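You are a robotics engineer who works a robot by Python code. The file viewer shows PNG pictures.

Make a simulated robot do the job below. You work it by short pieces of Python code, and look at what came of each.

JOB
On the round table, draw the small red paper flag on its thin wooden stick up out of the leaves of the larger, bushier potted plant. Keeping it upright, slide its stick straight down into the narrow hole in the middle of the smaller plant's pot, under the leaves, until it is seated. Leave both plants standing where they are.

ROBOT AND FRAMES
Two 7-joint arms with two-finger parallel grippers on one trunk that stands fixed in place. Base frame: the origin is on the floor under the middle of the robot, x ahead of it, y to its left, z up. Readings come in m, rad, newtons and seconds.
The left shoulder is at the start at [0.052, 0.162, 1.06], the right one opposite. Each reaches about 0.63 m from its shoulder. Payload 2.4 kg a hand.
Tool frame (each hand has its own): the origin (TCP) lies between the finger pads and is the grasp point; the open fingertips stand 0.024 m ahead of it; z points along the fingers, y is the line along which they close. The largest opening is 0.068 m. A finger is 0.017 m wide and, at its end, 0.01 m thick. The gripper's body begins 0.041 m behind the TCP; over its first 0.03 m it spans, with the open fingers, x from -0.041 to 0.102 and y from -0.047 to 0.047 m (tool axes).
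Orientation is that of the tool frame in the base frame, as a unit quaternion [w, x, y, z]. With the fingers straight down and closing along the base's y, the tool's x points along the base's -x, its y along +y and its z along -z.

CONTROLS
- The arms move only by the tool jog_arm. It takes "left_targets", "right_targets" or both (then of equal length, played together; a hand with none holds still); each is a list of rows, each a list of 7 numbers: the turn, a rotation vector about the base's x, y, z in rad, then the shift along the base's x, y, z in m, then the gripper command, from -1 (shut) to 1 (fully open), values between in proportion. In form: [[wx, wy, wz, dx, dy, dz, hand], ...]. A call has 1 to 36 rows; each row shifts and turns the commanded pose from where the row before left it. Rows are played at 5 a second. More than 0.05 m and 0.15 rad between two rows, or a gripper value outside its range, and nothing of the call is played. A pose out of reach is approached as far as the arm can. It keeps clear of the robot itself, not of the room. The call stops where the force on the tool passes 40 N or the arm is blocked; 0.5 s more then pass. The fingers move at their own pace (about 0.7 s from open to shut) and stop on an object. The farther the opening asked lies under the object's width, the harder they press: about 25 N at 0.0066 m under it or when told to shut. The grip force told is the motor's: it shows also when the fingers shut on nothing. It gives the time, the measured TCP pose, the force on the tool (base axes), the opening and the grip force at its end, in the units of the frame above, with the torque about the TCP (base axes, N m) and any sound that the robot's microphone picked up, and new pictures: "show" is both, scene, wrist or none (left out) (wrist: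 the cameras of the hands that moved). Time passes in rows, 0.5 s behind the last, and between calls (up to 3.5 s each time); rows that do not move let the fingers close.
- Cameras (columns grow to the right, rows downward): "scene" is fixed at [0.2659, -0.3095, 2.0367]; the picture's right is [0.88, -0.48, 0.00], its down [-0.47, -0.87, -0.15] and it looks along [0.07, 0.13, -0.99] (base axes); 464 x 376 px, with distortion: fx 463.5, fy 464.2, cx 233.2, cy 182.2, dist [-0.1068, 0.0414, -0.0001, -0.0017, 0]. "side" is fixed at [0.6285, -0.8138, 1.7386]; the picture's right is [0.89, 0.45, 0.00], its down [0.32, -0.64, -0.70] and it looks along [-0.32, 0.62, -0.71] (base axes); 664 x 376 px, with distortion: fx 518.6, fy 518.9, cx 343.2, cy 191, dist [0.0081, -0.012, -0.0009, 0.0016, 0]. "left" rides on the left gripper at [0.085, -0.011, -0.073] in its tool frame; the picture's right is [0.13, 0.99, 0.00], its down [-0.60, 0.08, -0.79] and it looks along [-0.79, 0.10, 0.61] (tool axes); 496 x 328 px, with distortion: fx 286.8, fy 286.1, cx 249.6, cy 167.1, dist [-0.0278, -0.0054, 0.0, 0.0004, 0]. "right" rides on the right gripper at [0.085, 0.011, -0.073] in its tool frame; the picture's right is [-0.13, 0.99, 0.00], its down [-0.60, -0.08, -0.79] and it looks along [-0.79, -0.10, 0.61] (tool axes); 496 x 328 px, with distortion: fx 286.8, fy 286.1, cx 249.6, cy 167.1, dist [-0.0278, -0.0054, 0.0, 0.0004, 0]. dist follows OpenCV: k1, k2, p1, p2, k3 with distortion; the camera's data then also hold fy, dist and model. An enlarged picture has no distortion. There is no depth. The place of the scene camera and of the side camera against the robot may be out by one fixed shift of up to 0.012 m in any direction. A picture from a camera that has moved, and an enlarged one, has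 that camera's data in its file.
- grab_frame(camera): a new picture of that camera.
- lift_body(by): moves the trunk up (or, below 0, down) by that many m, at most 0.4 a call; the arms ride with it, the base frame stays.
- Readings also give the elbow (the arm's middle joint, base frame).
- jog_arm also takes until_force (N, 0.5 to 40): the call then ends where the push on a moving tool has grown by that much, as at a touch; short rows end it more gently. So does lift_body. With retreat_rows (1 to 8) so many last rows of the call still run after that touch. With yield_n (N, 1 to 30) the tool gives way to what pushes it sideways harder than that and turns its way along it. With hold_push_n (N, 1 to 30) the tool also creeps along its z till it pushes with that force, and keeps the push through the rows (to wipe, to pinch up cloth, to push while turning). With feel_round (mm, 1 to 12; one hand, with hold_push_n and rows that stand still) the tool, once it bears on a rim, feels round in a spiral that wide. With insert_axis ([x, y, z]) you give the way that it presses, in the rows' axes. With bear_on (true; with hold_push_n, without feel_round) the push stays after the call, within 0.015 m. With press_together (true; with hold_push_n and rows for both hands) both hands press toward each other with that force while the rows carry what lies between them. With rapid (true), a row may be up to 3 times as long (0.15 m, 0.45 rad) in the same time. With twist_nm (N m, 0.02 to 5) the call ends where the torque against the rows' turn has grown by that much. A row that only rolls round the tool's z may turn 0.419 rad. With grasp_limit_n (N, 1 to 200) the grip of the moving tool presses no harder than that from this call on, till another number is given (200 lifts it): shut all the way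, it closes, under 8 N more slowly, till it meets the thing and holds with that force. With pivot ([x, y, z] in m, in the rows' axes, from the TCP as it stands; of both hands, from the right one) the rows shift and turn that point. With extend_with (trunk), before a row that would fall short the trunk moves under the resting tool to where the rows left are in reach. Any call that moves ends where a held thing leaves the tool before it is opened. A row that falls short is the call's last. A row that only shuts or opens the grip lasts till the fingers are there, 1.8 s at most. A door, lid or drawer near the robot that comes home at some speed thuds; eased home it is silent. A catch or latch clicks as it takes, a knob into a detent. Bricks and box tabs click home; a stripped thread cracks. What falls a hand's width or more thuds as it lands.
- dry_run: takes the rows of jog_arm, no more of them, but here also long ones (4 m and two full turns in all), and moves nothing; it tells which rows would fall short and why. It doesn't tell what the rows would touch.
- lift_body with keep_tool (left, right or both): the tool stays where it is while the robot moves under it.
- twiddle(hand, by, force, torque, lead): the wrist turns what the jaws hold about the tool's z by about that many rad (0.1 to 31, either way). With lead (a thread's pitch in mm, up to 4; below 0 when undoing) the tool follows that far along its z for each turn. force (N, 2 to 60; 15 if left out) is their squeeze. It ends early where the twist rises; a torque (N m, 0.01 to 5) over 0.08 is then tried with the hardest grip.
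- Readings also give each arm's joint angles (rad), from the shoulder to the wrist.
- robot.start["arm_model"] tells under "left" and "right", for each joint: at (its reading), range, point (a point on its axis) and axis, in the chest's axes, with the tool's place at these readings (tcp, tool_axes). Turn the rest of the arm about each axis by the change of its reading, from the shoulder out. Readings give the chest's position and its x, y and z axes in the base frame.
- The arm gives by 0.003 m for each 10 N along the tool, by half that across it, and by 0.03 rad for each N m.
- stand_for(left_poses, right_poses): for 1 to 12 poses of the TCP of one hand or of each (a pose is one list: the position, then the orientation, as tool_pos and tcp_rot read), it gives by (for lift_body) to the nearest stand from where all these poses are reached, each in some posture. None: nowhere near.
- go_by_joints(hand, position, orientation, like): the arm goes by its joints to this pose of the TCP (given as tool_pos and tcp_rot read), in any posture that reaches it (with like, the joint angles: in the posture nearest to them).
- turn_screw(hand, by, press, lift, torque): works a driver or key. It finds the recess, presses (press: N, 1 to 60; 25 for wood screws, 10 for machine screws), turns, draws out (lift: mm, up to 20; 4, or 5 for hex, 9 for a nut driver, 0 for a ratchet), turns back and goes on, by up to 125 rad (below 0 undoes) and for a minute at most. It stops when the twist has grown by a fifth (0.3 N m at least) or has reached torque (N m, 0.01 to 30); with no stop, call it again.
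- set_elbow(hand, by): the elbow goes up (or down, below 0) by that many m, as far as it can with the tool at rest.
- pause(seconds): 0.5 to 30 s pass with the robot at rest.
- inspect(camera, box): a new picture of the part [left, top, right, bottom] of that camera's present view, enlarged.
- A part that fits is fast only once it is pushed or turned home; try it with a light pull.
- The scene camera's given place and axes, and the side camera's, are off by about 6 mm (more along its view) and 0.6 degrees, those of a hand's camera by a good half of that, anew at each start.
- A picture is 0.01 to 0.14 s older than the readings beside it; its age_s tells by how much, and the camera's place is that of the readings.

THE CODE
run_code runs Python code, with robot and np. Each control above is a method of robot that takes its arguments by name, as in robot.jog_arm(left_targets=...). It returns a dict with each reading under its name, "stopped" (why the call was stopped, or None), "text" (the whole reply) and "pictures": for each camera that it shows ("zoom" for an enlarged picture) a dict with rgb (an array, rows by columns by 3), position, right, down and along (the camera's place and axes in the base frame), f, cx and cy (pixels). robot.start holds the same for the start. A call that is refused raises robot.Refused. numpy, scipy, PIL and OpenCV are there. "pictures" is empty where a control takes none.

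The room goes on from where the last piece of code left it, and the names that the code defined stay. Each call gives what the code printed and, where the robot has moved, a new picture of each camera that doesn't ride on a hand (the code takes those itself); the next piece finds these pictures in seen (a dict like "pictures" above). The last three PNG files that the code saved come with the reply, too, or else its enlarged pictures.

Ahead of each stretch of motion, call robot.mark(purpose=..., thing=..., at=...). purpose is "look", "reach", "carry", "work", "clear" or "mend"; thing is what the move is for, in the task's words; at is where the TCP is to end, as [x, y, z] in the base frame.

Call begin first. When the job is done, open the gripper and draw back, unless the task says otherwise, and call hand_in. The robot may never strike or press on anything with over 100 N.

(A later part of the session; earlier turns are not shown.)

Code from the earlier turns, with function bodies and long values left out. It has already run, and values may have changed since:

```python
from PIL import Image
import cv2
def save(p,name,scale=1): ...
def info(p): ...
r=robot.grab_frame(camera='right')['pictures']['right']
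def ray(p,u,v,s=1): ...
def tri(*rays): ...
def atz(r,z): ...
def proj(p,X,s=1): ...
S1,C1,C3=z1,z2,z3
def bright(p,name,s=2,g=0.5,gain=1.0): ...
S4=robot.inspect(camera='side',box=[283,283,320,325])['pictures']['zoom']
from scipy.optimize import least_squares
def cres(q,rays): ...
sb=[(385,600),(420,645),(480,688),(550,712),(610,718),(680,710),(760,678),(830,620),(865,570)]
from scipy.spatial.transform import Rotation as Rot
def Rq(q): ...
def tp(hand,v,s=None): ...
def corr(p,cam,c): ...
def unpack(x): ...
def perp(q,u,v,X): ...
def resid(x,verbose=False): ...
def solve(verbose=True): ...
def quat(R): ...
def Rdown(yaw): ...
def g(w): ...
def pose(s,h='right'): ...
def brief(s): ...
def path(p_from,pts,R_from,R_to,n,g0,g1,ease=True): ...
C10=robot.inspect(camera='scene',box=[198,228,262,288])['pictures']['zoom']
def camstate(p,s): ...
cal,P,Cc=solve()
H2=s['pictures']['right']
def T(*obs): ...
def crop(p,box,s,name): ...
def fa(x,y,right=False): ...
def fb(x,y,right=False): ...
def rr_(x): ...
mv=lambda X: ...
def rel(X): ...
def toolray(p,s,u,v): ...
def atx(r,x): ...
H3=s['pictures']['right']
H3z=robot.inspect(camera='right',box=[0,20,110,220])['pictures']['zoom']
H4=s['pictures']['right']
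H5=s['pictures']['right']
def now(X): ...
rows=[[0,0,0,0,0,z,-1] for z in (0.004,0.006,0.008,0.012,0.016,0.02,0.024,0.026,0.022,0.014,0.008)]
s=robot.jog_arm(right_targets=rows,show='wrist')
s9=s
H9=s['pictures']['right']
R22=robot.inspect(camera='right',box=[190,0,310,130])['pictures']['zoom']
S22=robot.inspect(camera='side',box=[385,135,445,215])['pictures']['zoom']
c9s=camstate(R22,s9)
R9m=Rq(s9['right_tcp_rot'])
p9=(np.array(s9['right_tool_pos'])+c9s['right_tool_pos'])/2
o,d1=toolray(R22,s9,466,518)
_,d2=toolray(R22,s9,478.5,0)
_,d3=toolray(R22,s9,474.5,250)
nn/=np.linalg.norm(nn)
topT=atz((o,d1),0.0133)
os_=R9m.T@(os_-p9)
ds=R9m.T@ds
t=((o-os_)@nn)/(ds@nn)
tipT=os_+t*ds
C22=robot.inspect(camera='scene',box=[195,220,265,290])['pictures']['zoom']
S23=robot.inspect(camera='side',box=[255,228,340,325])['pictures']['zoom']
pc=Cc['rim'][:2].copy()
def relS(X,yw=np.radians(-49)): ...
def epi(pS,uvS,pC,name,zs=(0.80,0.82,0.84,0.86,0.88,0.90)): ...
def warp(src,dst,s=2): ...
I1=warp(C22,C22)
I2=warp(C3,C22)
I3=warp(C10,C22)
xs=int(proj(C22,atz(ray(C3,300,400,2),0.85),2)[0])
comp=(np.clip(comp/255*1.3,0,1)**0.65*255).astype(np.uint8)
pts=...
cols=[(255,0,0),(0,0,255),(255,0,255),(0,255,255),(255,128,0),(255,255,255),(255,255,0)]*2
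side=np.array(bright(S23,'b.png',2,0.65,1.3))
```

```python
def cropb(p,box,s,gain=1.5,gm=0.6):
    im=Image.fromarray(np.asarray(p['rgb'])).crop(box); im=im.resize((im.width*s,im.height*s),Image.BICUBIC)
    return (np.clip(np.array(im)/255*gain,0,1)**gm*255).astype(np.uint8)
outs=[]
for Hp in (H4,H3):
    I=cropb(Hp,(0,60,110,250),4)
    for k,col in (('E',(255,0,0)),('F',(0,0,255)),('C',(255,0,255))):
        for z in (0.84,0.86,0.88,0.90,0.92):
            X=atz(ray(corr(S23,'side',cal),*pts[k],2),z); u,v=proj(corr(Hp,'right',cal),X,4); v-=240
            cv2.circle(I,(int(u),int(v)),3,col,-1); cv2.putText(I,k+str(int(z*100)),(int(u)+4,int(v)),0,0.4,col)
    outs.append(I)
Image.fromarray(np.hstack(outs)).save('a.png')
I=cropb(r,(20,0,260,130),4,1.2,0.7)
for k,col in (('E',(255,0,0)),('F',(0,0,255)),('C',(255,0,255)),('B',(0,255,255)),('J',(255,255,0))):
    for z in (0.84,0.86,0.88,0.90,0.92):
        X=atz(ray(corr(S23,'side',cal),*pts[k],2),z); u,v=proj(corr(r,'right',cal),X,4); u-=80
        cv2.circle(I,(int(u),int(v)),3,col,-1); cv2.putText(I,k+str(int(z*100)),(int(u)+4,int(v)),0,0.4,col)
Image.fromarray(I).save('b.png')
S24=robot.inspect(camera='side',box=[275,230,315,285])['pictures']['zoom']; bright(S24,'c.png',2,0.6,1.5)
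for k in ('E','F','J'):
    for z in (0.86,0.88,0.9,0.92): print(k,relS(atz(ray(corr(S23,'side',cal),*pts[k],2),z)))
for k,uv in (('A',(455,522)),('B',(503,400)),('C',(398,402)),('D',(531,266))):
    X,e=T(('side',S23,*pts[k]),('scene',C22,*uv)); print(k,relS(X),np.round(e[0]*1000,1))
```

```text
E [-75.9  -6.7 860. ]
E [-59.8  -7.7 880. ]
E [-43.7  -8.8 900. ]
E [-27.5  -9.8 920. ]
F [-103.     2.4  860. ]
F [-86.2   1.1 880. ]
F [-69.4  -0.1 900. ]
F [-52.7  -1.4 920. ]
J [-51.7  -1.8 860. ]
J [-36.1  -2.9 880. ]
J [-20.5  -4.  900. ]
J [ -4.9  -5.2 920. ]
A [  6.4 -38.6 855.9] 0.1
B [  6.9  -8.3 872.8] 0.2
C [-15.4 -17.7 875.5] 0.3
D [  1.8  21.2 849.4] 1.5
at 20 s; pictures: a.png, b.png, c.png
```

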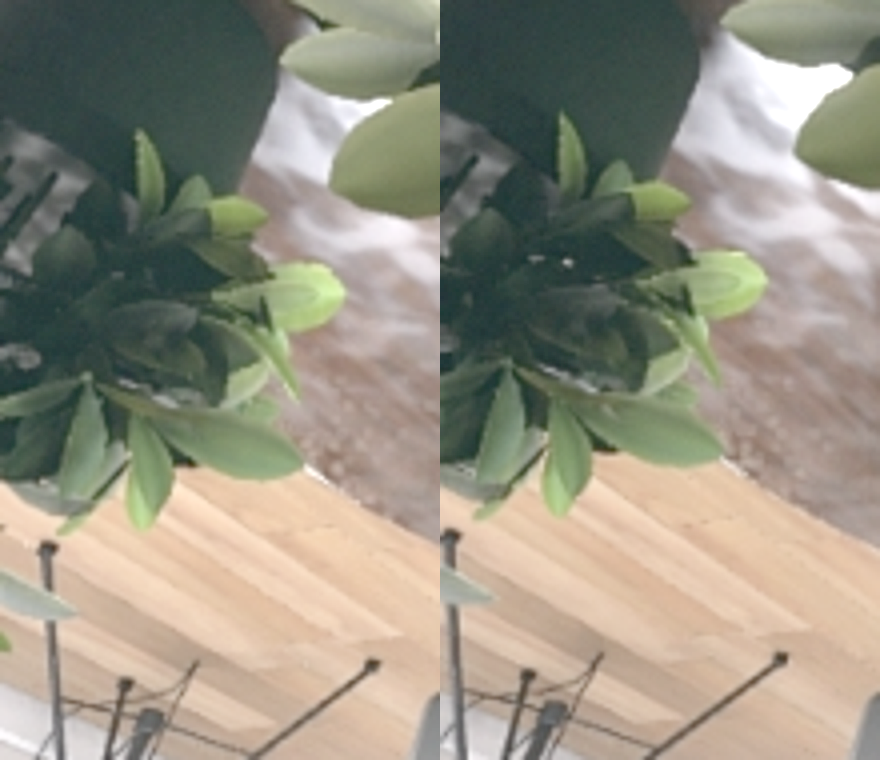

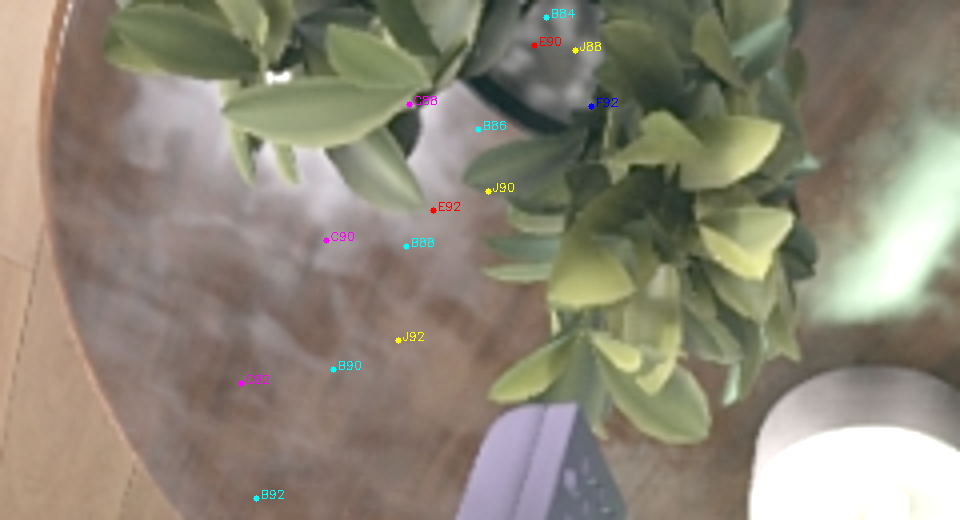

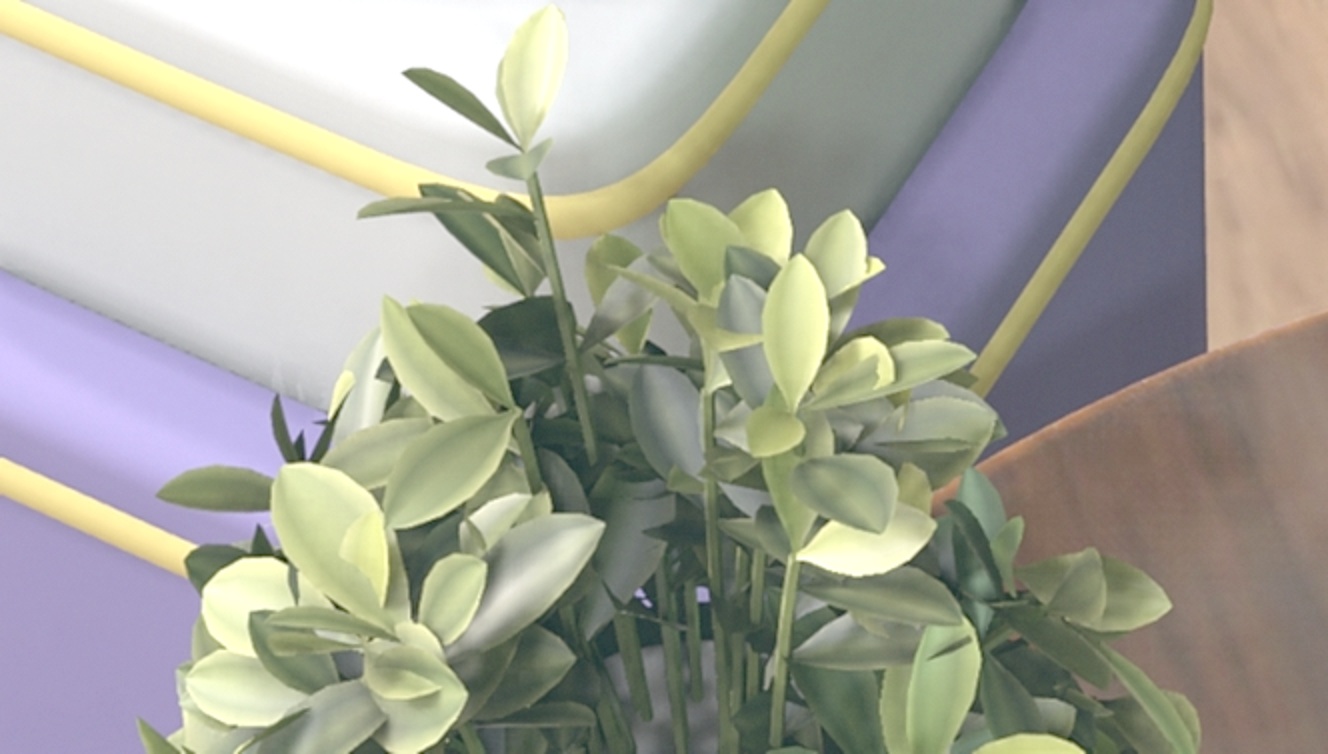

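```python
R23=robot.inspect(camera='right',box=[210,0,285,72])['pictures']['zoom']
S25=robot.inspect(camera='side',box=[395,132,432,170])['pictures']['zoom']
S26=robot.inspect(camera='side',box=[392,170,425,208])['pictures']['zoom']
print(info(R23))
save(R23,'a.png',2); save(S25,'b.png',2); save(S26,'c.png',2)
```

```text
{'position': [0.366, -0.0289, 1.1708], 'right': [0.8386, 0.5447, 0.0022], 'down': [0.329, -0.5097, 0.795], 'along': [0.4342, -0.6659, -0.6067], 'f': 1260.6, 'cx': 257.4, 'cy': 744.4, 'age_s': 0.027}
at 20 s; pictures: a.png, b.png, c.png
```

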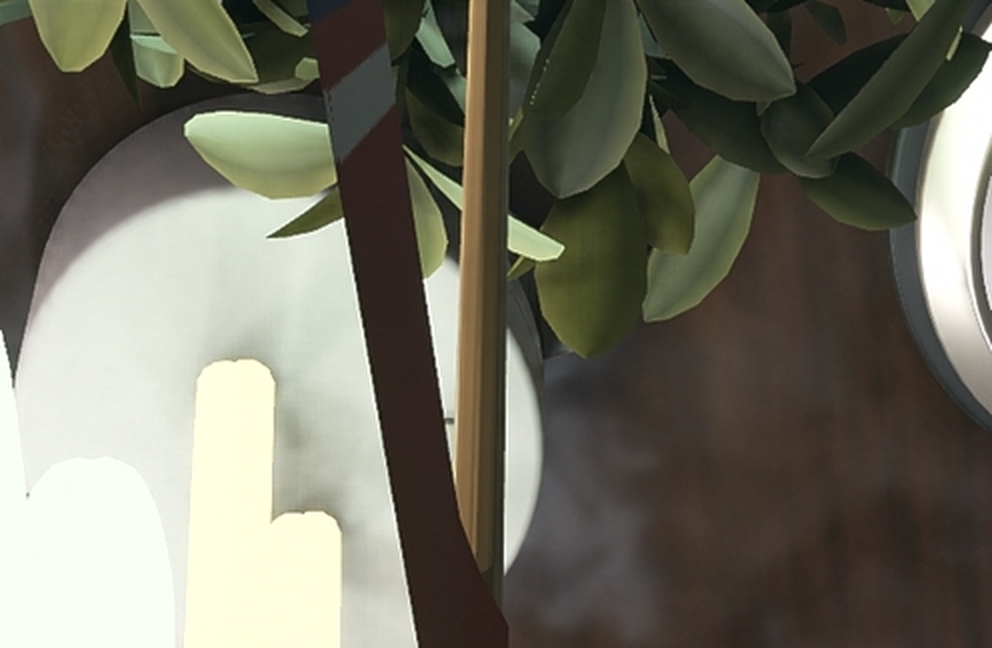

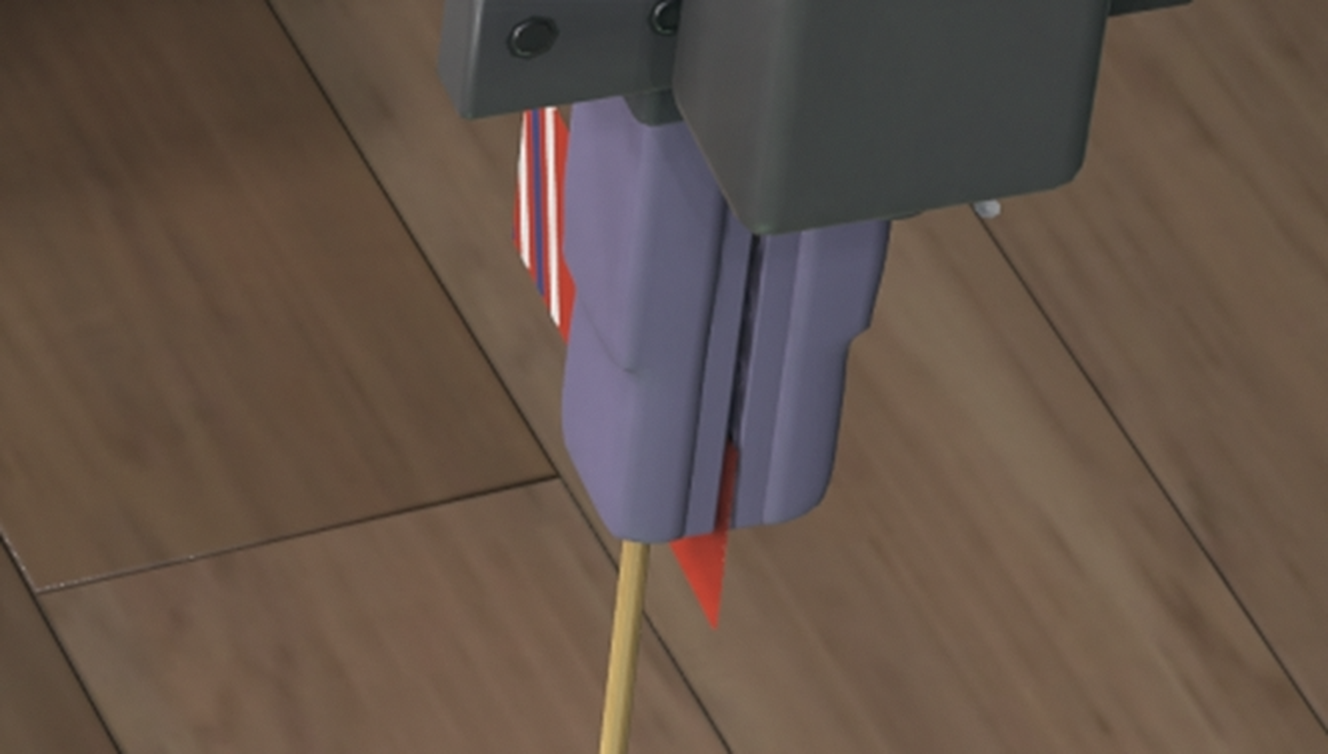

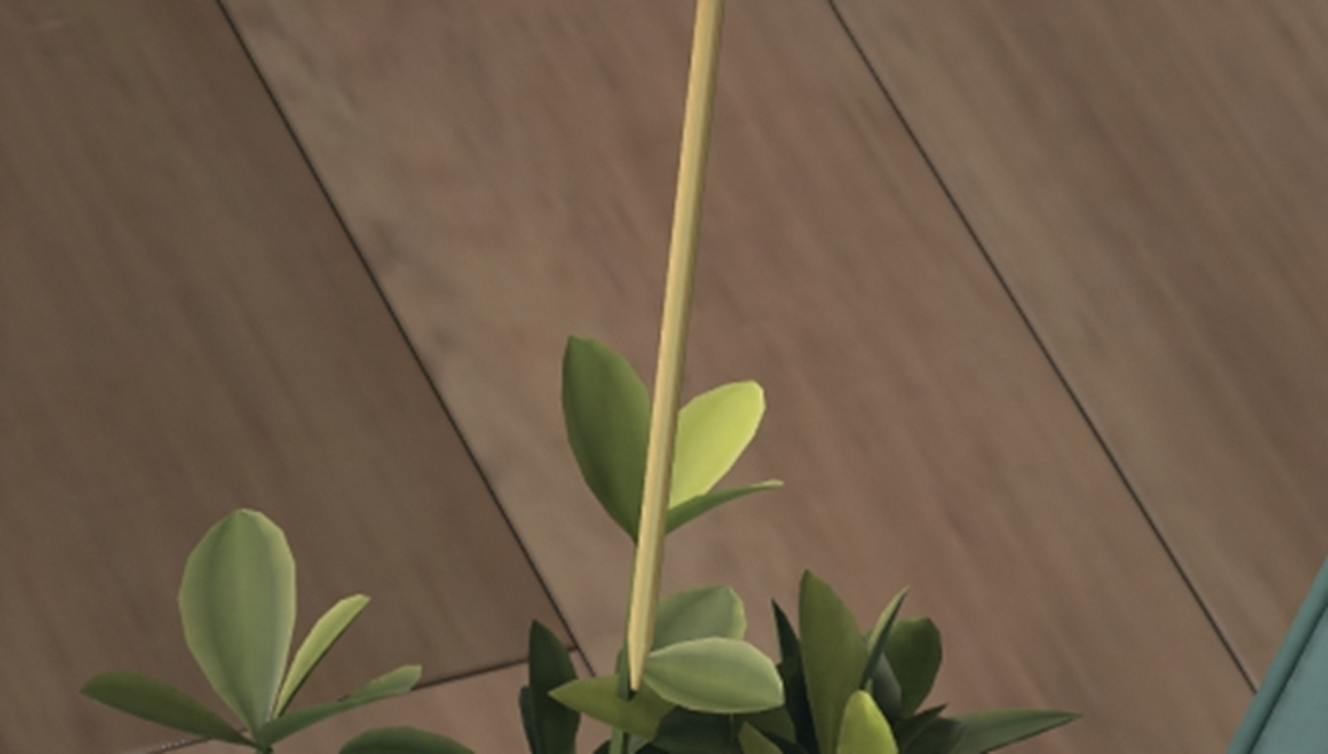

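```python
def sideray_tool(p,s,u,v,pos):
    R=Rq(s['right_tcp_rot']); o,d=ray(corr(p,'side',cal),u,v,2); return R.T@(o-pos),R.T@d
# differential: shift the tool so the seen finger gap sits where the model has it
o,d=sideray_tool(S25,s9,725,531,p9); F=np.array([-0.0085,0,0.024]); off=F-(o+d*((F-o)@d)); print('offset',off*1000)
def aty(r,y): o,d=r; return o+d*(y-o[1])/d[1]
def sr(p,u,v): o,d=sideray_tool(p,s9,u,v,p9); return o+off,d
print('BR',aty(sr(S25,716,629),0)*1000,'BL',aty(sr(S25,514,245),0)*1000)
# subpixel edges of the stick in the hand picture
a_=np.asarray(R23['rgb']).astype(float)
from scipy.ndimage import gaussian_filter1d
def edge(row,lo,hi):
    gr=np.linalg.norm(np.diff(a_[row],axis=0),axis=1); seg=gr[lo:hi]; k=np.argmax(seg)+lo
    w=gr[k-1:k+2]**2; return (w@np.arange(k-1,k+2))/w.sum()+0.5,gr[k]
L_=[];R_=[]
for v in range(2,235,2):
    ul=235-(v/240)*6.5; ur=254.5-(v/280)*3
    e,gm=edge(v,int(ul-2),int(ul+2)+1); 
    if gm>25: L_.append((v,e))
    e,gm=edge(v,int(ur-1),int(ur+2)+1)
    if gm>20: R_.append((v,e))
L_=np.array(L_);R_=np.array(R_)
def rfit(D):
    f=least_squares(lambda c:c[0]+c[1]*D[:,0]-D[:,1],[D[0,1],0],loss='cauchy',f_scale=0.2); return f.x,np.std(f.fun),len(D)
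cl,cr=rfit(L_),rfit(R_); print(cl,cr)
vv=(cr[0][0]-cl[0][0])/(cl[0][1]-cr[0][1]); uu=cl[0][0]+cl[0][1]*vv
o,dv=toolray(R23,s9,uu*2+0.5,vv*2+0.5); print('vanishing dir',dv,vv)
mid=lambda v:(0.5*(cl[0][0]+cr[0][0]+(cl[0][1]+cr[0][1])*v)*2+0.5,v*2+0.5)
o,d1=toolray(R23,s9,*mid(0)); _,d2=toolray(R23,s9,*mid(230)); _,d3=toolray(R22,s9,466,518)
nn=np.cross(d1,d3);nn/=np.linalg.norm(nn); print(nn,d2@nn)
os_,ds=sr(S26,635,690); t=((o-os_)@nn)/(ds@nn); print('tip',(os_+t*ds)*1000)
for p_,uv in ((S25,(636,543)),(S25,(614,753)),(S26,(711,0)),(S26,(672,330))):
    os_,ds=sr(p_,*uv); t=((o-os_)@nn)/(ds@nn); print('pt',(os_+t*ds)*1000)
```

```text
offset [-0.7916  0.2081  0.711 ]
BR [-9.3163  0.     35.7836] BL [50.4329  0.     38.0578]
(array([233.93  ,  -0.0271]), np.float64(0.5336445931334765), 117) (array([254.8058,  -0.0122]), np.float64(0.5570468552686051), 89)
vanishing dir [0.1152 0.0196 0.9932] -1408.1462151976298
[ 0.1664 -0.9861  0.0043] -0.0012444789370409251
tip [  9.8825   0.1349 169.7911]
pt [11.5108 -0.148  43.2313]
pt [10.6763 -0.1693 70.3721]
pt [11.2251 -0.0741 70.9551]
pt [ 11.7162   0.2148 117.7177]
at 20 s; pictures: none, as the robot has not moved
```

```python
yawF=np.radians(-24)
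p,R=pose(s9)
RF=Rdown(yawF)
robot.mark(purpose='carry',thing='small red paper flag',at=[0.262,-0.303,0.90])
rows=path(p,[[0.4125,-0.103,1.115],[0.403,-0.116,1.126],[0.385,-0.14,1.128]],R,RF,6,-1,-1)
print(np.round(rows,4)); print(robot.dry_run(right_targets=rows)['text'])
s=robot.jog_arm(right_targets=rows); brief(s); s10=s
R24=robot.inspect(camera='right',box=[190,0,310,130])['pictures']['zoom']
c10s=camstate(R24,s10); p10=(np.array(s10['right_tool_pos'])+c10s['right_tool_pos'])/2
SD=robot.grab_frame(camera='side')['pictures']['side']
u0,v0=proj(corr(SD,'side',cal),p10+RF@[0,0,0.015]); u1,v1=proj(corr(SD,'side',cal),p10+RF@[0.01,0,0.15])
S27=robot.inspect(camera='side',box=[int(u0-19),int(v0-19),int(u0+19),int(v0+19)])['pictures']['zoom']
S28=robot.inspect(camera='side',box=[int(u1-19),int(v1-22),int(u1+19),int(v1+16)])['pictures']['zoom']
save(R24,'a.png',2); save(S27,'b.png',2); save(S28,'c.png',2)
```

```text
[[-0.0001  0.0004  0.043  -0.0002 -0.0001  0.0068 -1.    ]
 [-0.0002  0.0008  0.0791 -0.002  -0.0026  0.011  -1.    ]
 [-0.0003  0.001   0.0999 -0.0072 -0.0099  0.0088 -1.    ]
 [-0.0003  0.001   0.0999 -0.0089 -0.012   0.0033 -1.    ]
 [-0.0002  0.0008  0.0791 -0.0071 -0.0094  0.0001 -1.    ]
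 [-0.0001  0.0004  0.043  -0.0039 -0.0051 -0.0003 -1.    ]]
every row is in reach
{'stopped': None, 'time_s': 21.5, 'right_tool_pos': [0.3813, -0.1402, 1.1281], 'right_tcp_rot': [0.001, 0.211, 0.978, 0.001], 'right_force': [-0.5, 0.0, 0.1], 'right_moment': [0.0, -0.01, 0.0], 'right_grip_width': 0.0, 'right_grip_force': 22.9, 'right_joint angles': [2.073, 0.668, -1.555, 1.517, 1.89, -1.852, 1.321], 'right_elbow': [0.2273, -0.289, 1.2267], "right joints allow a turn about the tool's z of": [1.745, -4.363], 'chest position': [0.0269, 0.0001, 1.1424]}
at 22 s; pictures: scene, side, a.png, b.png, c.png
```

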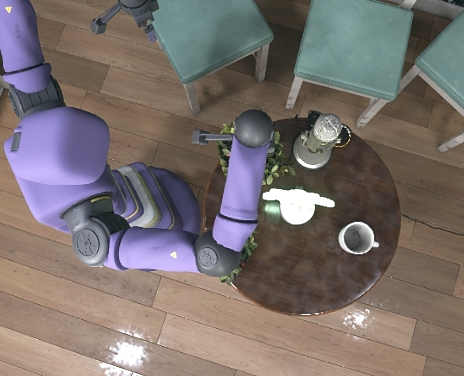

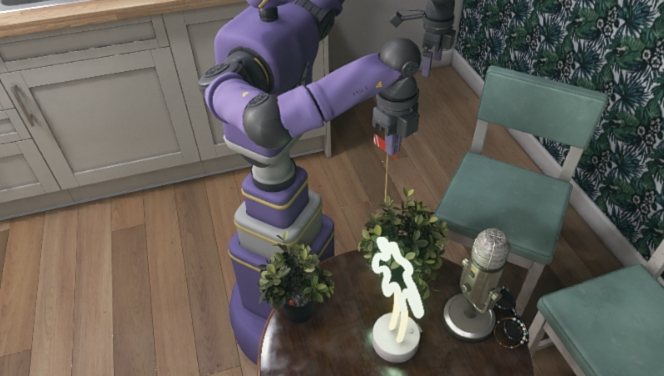

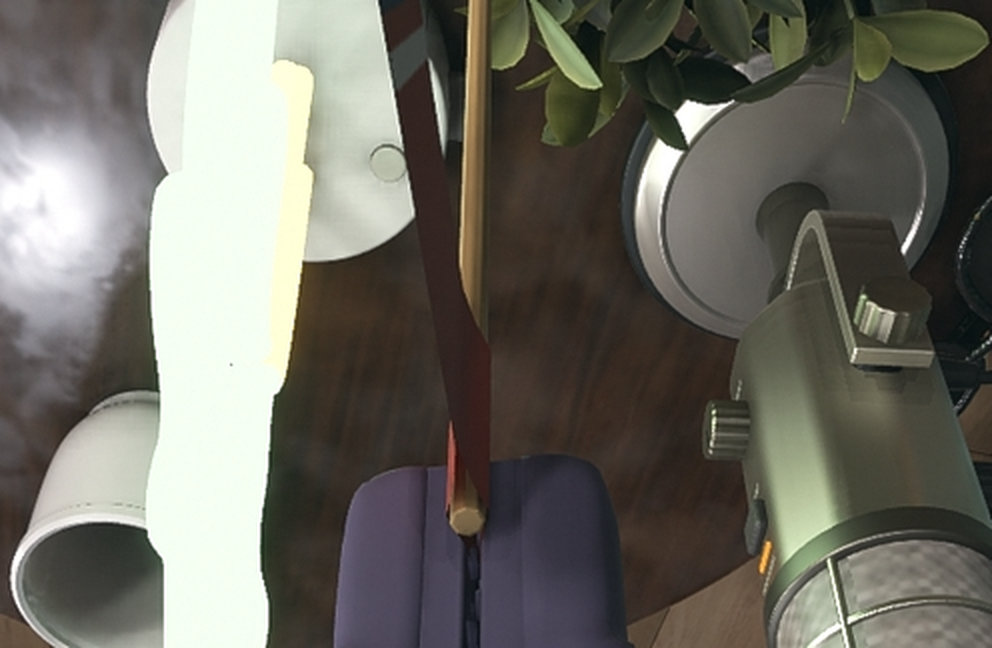

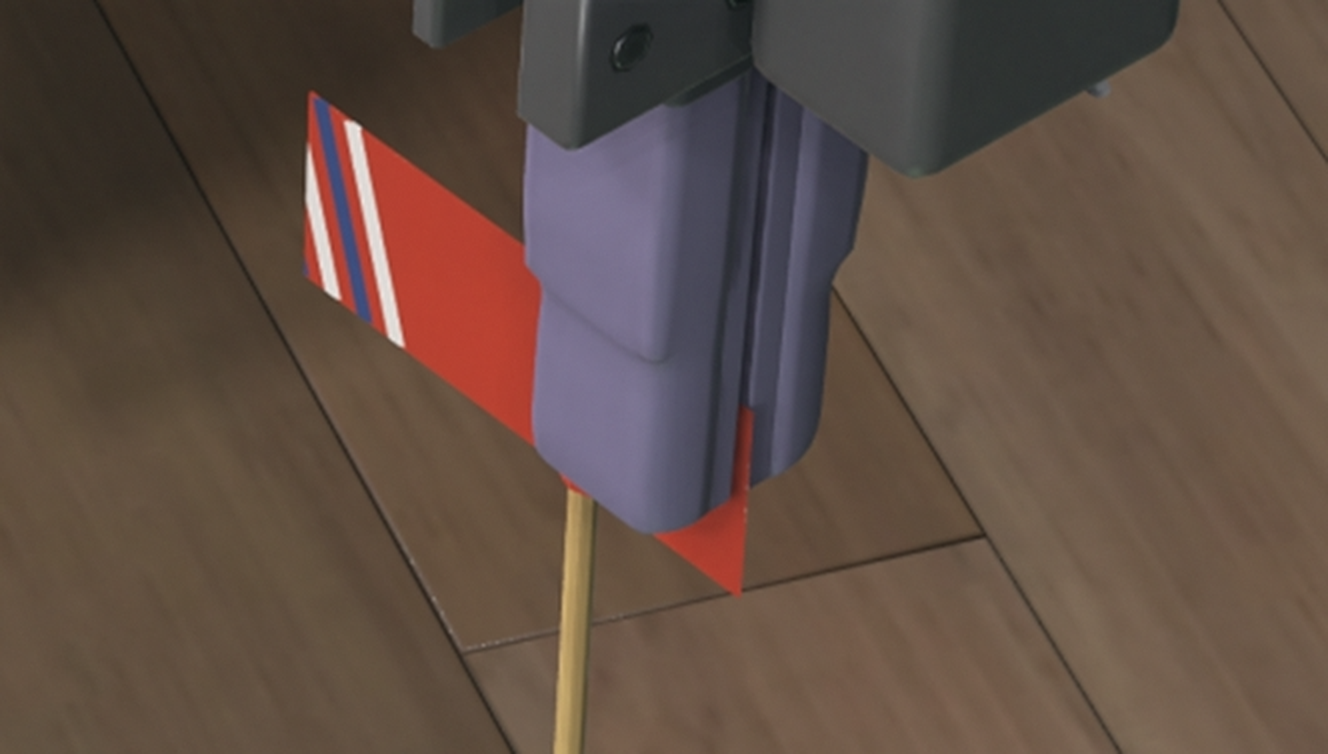

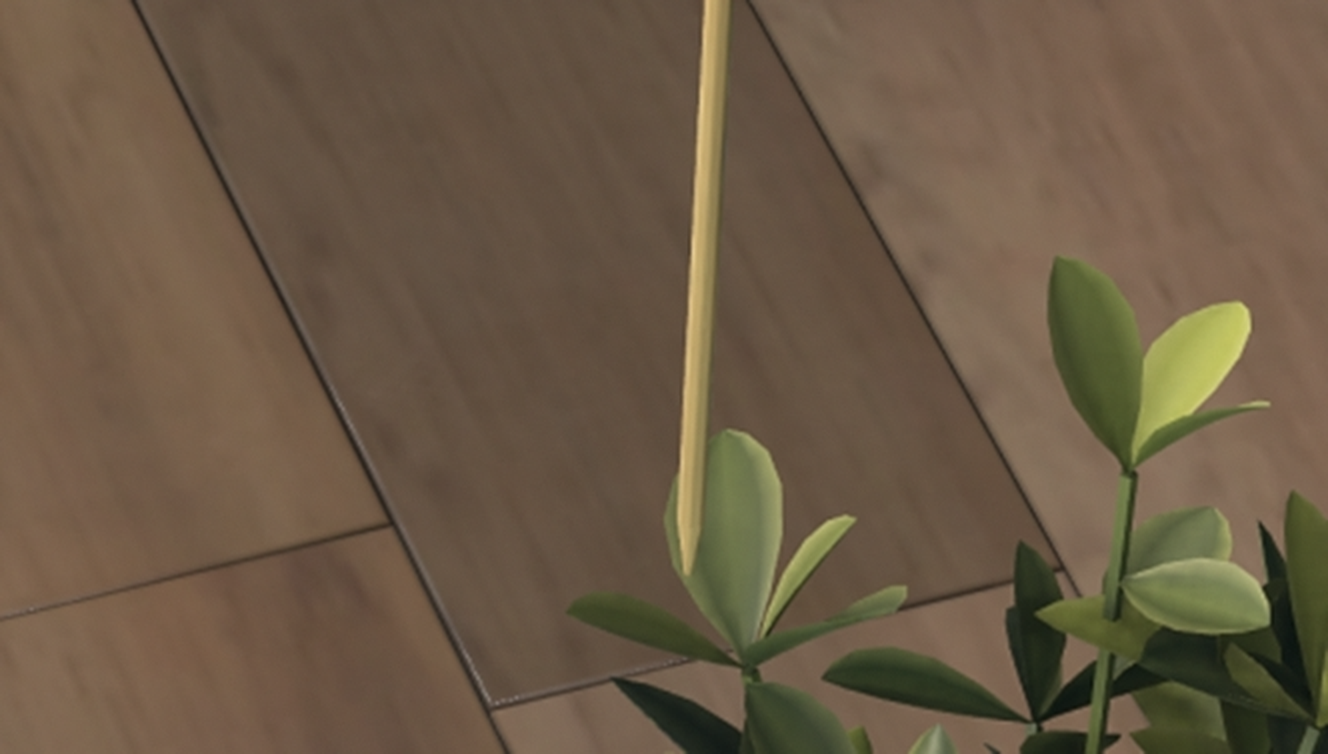

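```python
BRt=np.array([-0.0093,0,0.0358])
o,d=sideray_tool(S27,s10,740,597,p10); off10=BRt-(o+d*((BRt-o)@d)); print('offset',off10*1000, s10['right_tool_pos'],c10s['right_tool_pos'])
def sr10(p,u,v): o,d=sideray_tool(p,s10,u,v,p10); return o+off10,d
for k,uv in (('TR',(753,409)),('TL',(311,91)),('BL',(305,275))): print(k,aty(sr10(S27,*uv),0)*1000)
print('BL tri',tri(sr10(S27,305,275),sr(S25,514,245)))
oh,_=toolray(R22,s9,466,518)
for p_,uv in ((S27,(582,495)),(S27,(569,753)),(S28,(718,0)),(S28,(702,300)),(S28,(687,574))):
    os_,ds=sr10(p_,*uv); t=((oh-os_)@nn)/(ds@nn); print('pt',(os_+t*ds)*1000)
print('tip tri',tri(sr10(S28,687,574),sr(S26,635,690)))
print('btn',proj(corr(R24,'right',cal),P['btn'],2))
```

```text
offset [ 0.3725 -1.1122  0.5993] [0.3813, -0.1402, 1.1281] [ 0.3822 -0.1407  1.1274]
TR [-8.7767  0.     13.3651]
TL [51.3754  0.     15.3804]
BL [50.9613  0.     37.569 ]
BL tri (array([0.0514, 0.0004, 0.0385]), [0.00032870752592575235, 0.0003287075259256766])
pt [11.828  -0.1175 38.0278]
pt [10.9369 -0.1263 70.1323]
pt [10.7312 -0.0809 88.3206]
pt [  9.7671  -0.0651 128.8216]
pt [  8.9028  -0.0383 167.984 ]
tip tri (array([ 0.0085, -0.0004,  0.1677]), [0.0002763597765501334, 0.00027635977655010845])
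btn [384.8509 166.3795]
at 22 s; pictures: none, as the robot has not moved
```

```python
from scipy.ndimage import map_coordinates
def base_edges(p,cam,cx,cy,zb,Rb,half=4,thr=10):
    q=corr(p,cam,cal); img=np.asarray(p['rgb']).astype(float).mean(2); H_,W_=img.shape
    az=np.arctan2(q['position'][1]-cy,q['position'][0]-cx); out=[]
    for t in az+np.radians(np.arange(-60,61,8)):
        X=np.array([cx+Rb*np.cos(t),cy+Rb*np.sin(t),zb]); u=proj(q,X); u2=proj(q,X+0.001*np.array([np.cos(t),np.sin(t),0]))
        ta=proj(q,X+0.001*np.array([-np.sin(t),np.cos(t),0]))-u; ta/=np.linalg.norm(ta); nrm=np.array([ta[1],-ta[0]]); nrm*=np.sign(nrm@(u2-u))
        ss=np.arange(-half,half+0.01,0.25); pr=[]
        if not(half<u[0]<W_-half and half<u[1]<H_-half): continue
        pr=np.mean([map_coordinates(img,[u[1]+ss*nrm[1]+k*ta[1],u[0]+ss*nrm[0]+k*ta[0]],order=1) for k in (-1.5,-0.5,0.5,1.5)],axis=0)
        gr=np.diff(gaussian_filter1d(pr,2)); k=np.argmax(gr)
        if pr[-1]-pr[0]>thr and 2<k<len(gr)-3: e=u+nrm*(ss[k]+0.125); out.append((e[0]*2+0.5,e[1]*2+0.5))
    return out
fitb=least_squares(lambda q:cres(np.array([q[0],q[1],q[2],q[3]]),[ray(corr(S4,'side',cal),*p_,2) for p_ in sb])+[ (q[0]-pc[0])*0.3,(q[1]-pc[1])*0.3],[0.251,-0.298,0.70,0.033]); print(fitb.x)
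EB={}
ims=[]
for nm,Hp,hf in (('H3z',H3z,7),('H2',H2,4),('H4',H4,4),('H5',H5,4)):
    E=base_edges(Hp,'right',pc[0],pc[1],fitb.x[2],fitb.x[3],hf,5); EB[nm]=(Hp,E)
    e=np.array(cres(fitb.x,[ray(corr(Hp,'right',cal),*p_,2) for p_ in E])); print(nm,np.round(e*1000,1))
    I=np.array(bright(Hp,'t.png',2,0.5,2.0))
    for p_ in E: cv2.circle(I,(int(p_[0]),int(p_[1])),2,(255,0,0),-1)
    ims.append(cv2.resize(I[:300,:300],(600,600)))
import os; os.remove('t.png')
Image.fromarray(np.vstack([np.hstack(ims[:2]),np.hstack(ims[2:])])).save('a.png')
```

```text
[ 0.2511 -0.2985  0.7024  0.0333]
H3z [0.2 4.6 0.6 5.2 1.1 4.3 4.5 1.8 1.7 1.4 1.3 0.8 0.6]
H2 [0.2 1.2 0.3 1.6]
H4 [-0.6  0.5  3.4 -0.1  0.3  0.3  1.3  1.3  0.9  0.8  0.8  0.4  0.4]
H5 [-0.8  3.6  3.9  2.5  0.6  0.7  1.6  1.5  1.1  1.   0.9]
at 22 s; pictures: a.png
```

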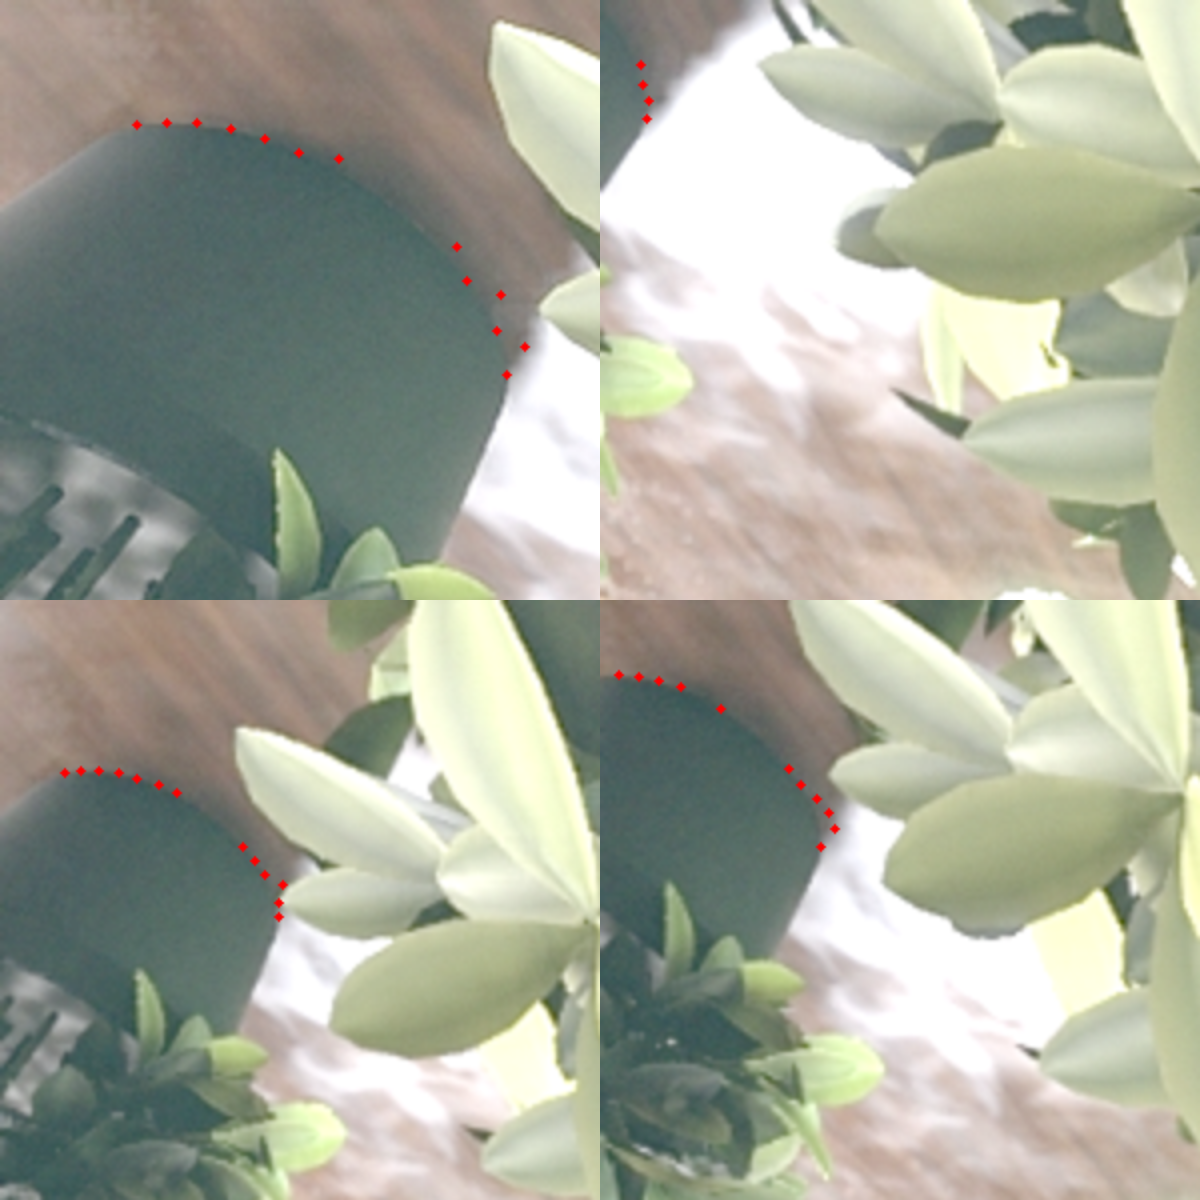

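```python
tipT=np.array([0.0087,-0.0001,0.1679]); dirT=np.array([-0.0235,0.0006,1]); dirT/=np.linalg.norm(dirT)
hole=np.array([0.2512,-0.2985])
def plumb(R):
    v=R@dirT; ax=np.cross(v,[0,0,-1]); return Rot.from_rotvec(ax/np.linalg.norm(ax)*np.arcsin(np.linalg.norm(ax))).as_matrix()@R
RG=plumb(RF); print(RG@dirT)
def tcp_for(ztip,xy=hole): return np.array([xy[0],xy[1],ztip])-RG@tipT
goal=tcp_for(0.888); print(goal)
R10m=Rq(s10['right_tcp_rot'])
robot.mark(purpose='carry',thing='small red paper flag',at=goal.round(4).tolist())
mid=(p10+goal)/2; mid[2]=1.122
pre=goal+[0.012,0.015,0.034]
rows=path(p10,[mid,pre,goal],R10m,RG,12,-1,-1)
X=p10+np.cumsum(np.array(rows)[:,3:6],0); print(X+RG@tipT)
dr=robot.dry_run(right_targets=rows+[[0,0,0,0,0,-0.17,-1]]); print(dr['text'])
```

```text
[-0.  0. -1.]
[ 0.2628 -0.3035  1.0556]
[[ 0.3652 -0.1421  0.96  ]
 [ 0.3573 -0.1528  0.9597]
 [ 0.3466 -0.1673  0.9592]
 [ 0.3336 -0.1852  0.9581]
 [ 0.3188 -0.2057  0.956 ]
 [ 0.3028 -0.2281  0.9523]
 [ 0.2871 -0.2503  0.9461]
 [ 0.2737 -0.2692  0.9363]
 [ 0.2637 -0.2828  0.923 ]
 [ 0.2574 -0.2909  0.9083]
 [ 0.2535 -0.2958  0.8959]
 [ 0.2512 -0.2985  0.888 ]]
every row is in reach
at 22 s; pictures: scene, side
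```

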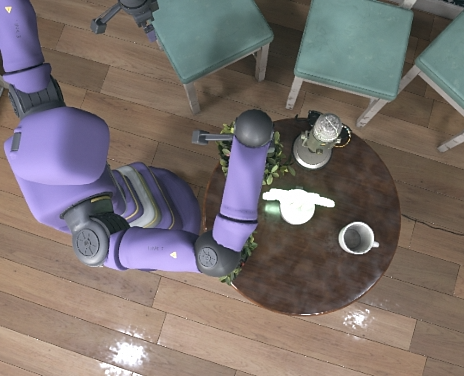

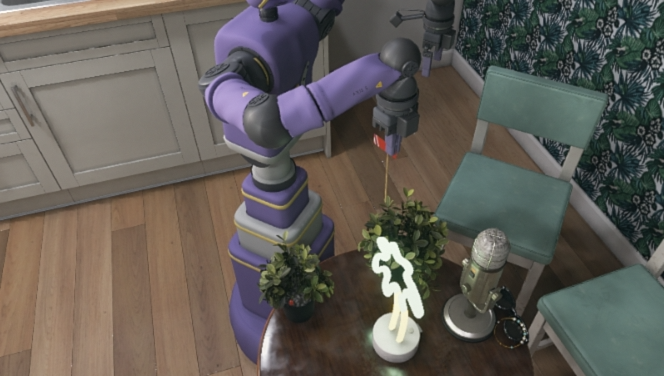

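```python
s=robot.jog_arm(right_targets=rows,show='wrist'); brief(s); s11=s
H11=s['pictures']['right']
def est(s,p):
    c=camstate(p,s); pp=(np.array(s['right_tool_pos'])+c['right_tool_pos'])/2; R=Rq(s['right_tcp_rot'])
    print('tcp',s['right_tool_pos'],c['right_tool_pos'],'tip',pp+R@tipT,'dir',R@dirT); return pp,R
p11,R11m=est(s11,H11)
SD=robot.grab_frame(camera='side')['pictures']['side']
def zs(X,h=19):
    u,v=proj(corr(SD,'side',cal),X); return robot.inspect(camera='side',box=[int(u-h),int(v-h),int(u+h),int(v+h)])['pictures']['zoom']
S29=zs(p11+R11m@[0.01,0,0.025]); S30=zs(p11+R11m@tipT)
save(H11,'a.png',2); save(S29,'b.png',2); save(S30,'c.png',2)
print('pred BR',proj(corr(S29,'side',cal),p11+R11m@BRt,2),'pred tip',proj(corr(S30,'side',cal),p11+R11m@tipT,2))
```

```text
{'stopped': None, 'time_s': 24.4, 'right_tool_pos': [0.2647, -0.3036, 1.0559], 'right_tcp_rot': [-0.011, 0.205, 0.979, 0.0], 'right_force': [0.5, -0.1, 0.0], 'right_moment': [0.03, 0.01, -0.03], 'right_grip_width': 0.0, 'right_grip_force': 22.9, 'right_joint angles': [2.079, 1.522, -1.644, 2.087, 1.782, -1.876, 1.012], 'right_elbow': [0.0769, -0.4004, 1.1564], "right joints allow a turn about the tool's z of": [1.92, -4.014], 'chest position': [0.0248, -0.0008, 1.1422]}
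tcp [0.2647, -0.3036, 1.0559] [ 0.2657 -0.3025  1.0564] tip [ 0.2536 -0.2989  0.8885] dir [ 0.0002 -0.0044 -1.    ]
pred BR [806.7987 595.7007] pred tip [669.3262 395.4525]
at 24 s; pictures: scene, side, a.png, b.png, c.png
```

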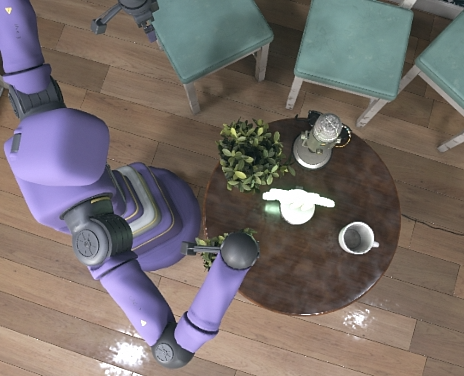

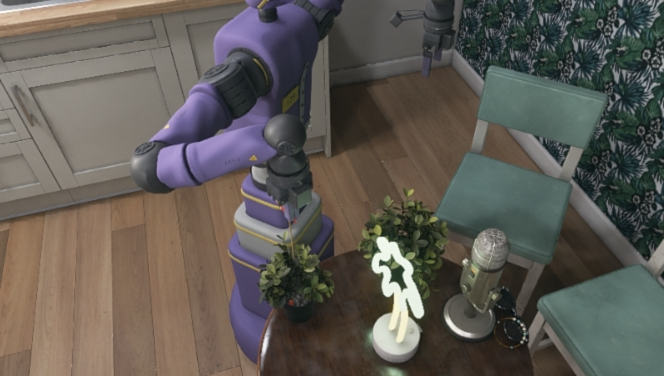

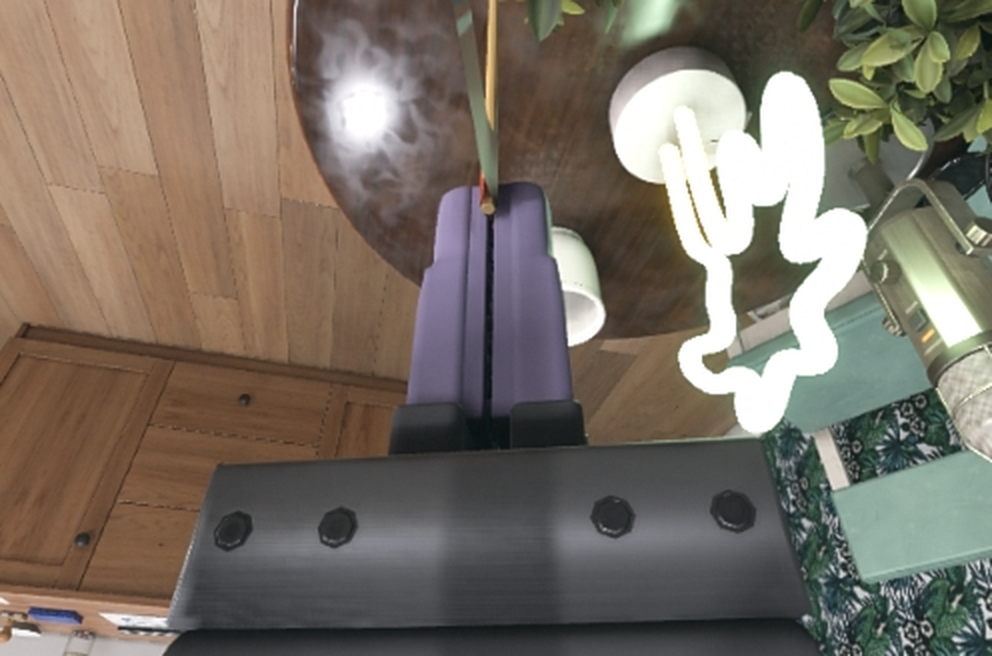

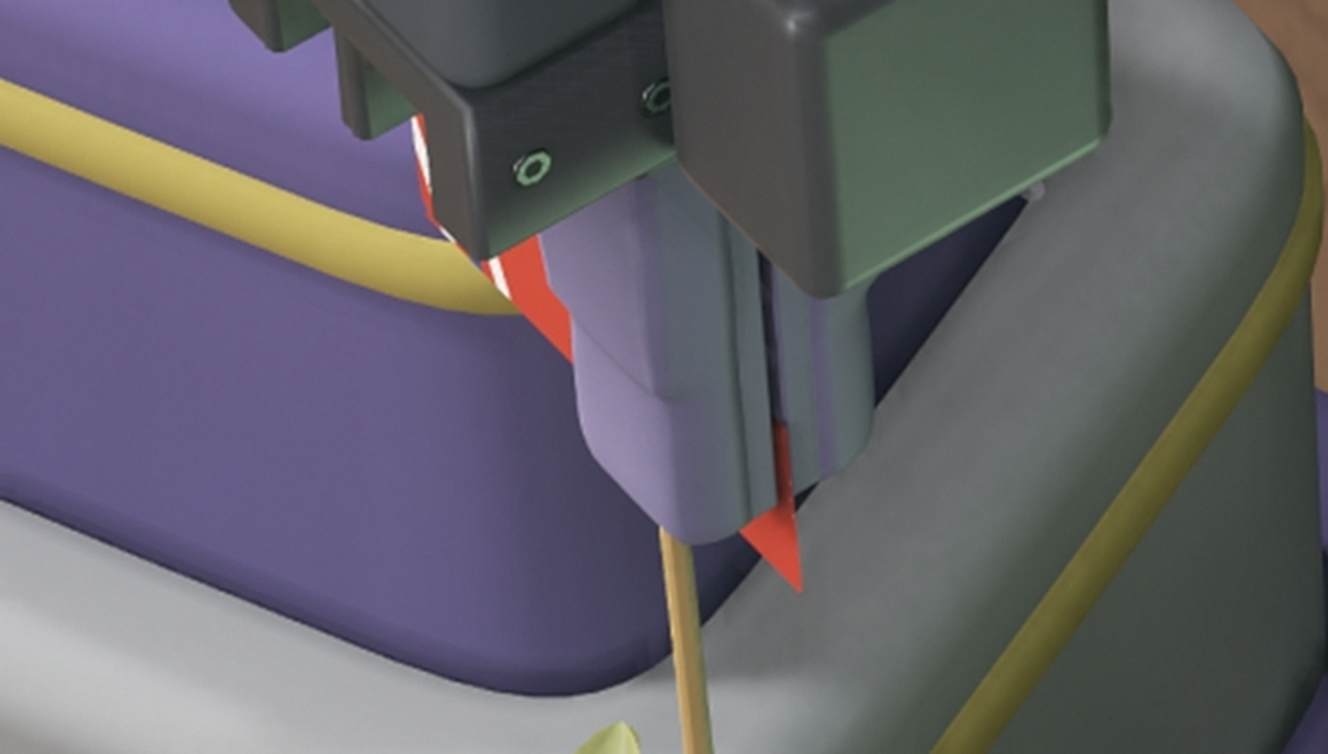

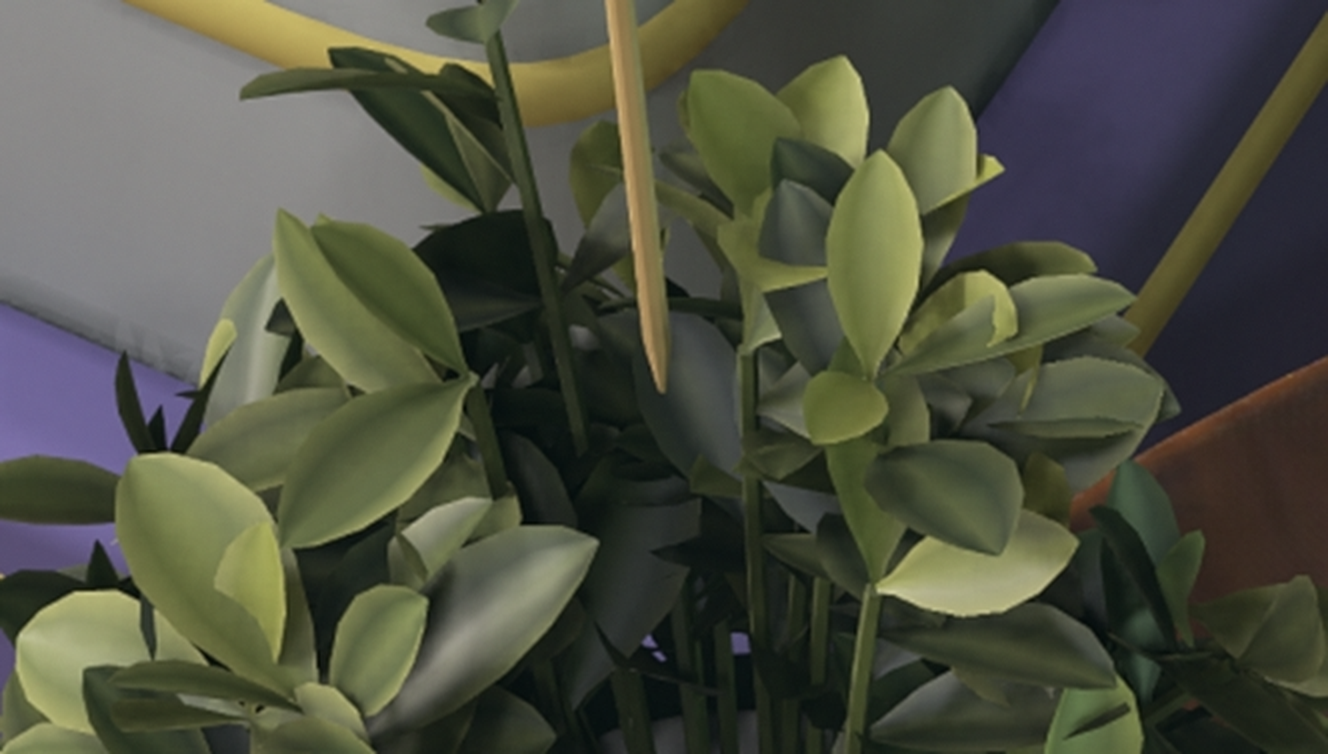

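```python
print('tip by side',atz(ray(corr(S30,'side',cal),662,393,2),0.8885))
C31=robot.inspect(camera='scene',box=[190,218,265,288])['pictures']['zoom']
I=np.array(bright(C31,'a.png',2,0.65,1.3))
q=corr(C31,'scene',cal)
aF=np.array([np.cos(yawF),np.sin(yawF)])
for z,col in ((0.86,(255,0,0)),):
    cv2.line(I,tuple(proj(q,[*(hole-0.039*aF),z],2).astype(int)),tuple(proj(q,[*(hole+0.021*aF),z],2).astype(int)),col,1)
for k,col in (('E',(255,128,0)),('F',(255,255,255))):
    E=epi(S23,pts[k],C31,k,(0.86,0.88,0.90,0.92))
    for e in E: cv2.circle(I,tuple(e.astype(int)),3,col,-1)
Image.fromarray(I).save('a.png')
C32=robot.inspect(camera='scene',box=[205,105,305,205])['pictures']['zoom']; save(C32,'b.png',2)
```

```text
tip by side [ 0.2528 -0.2991  0.8885]
at 24 s; pictures: a.png, b.png
```

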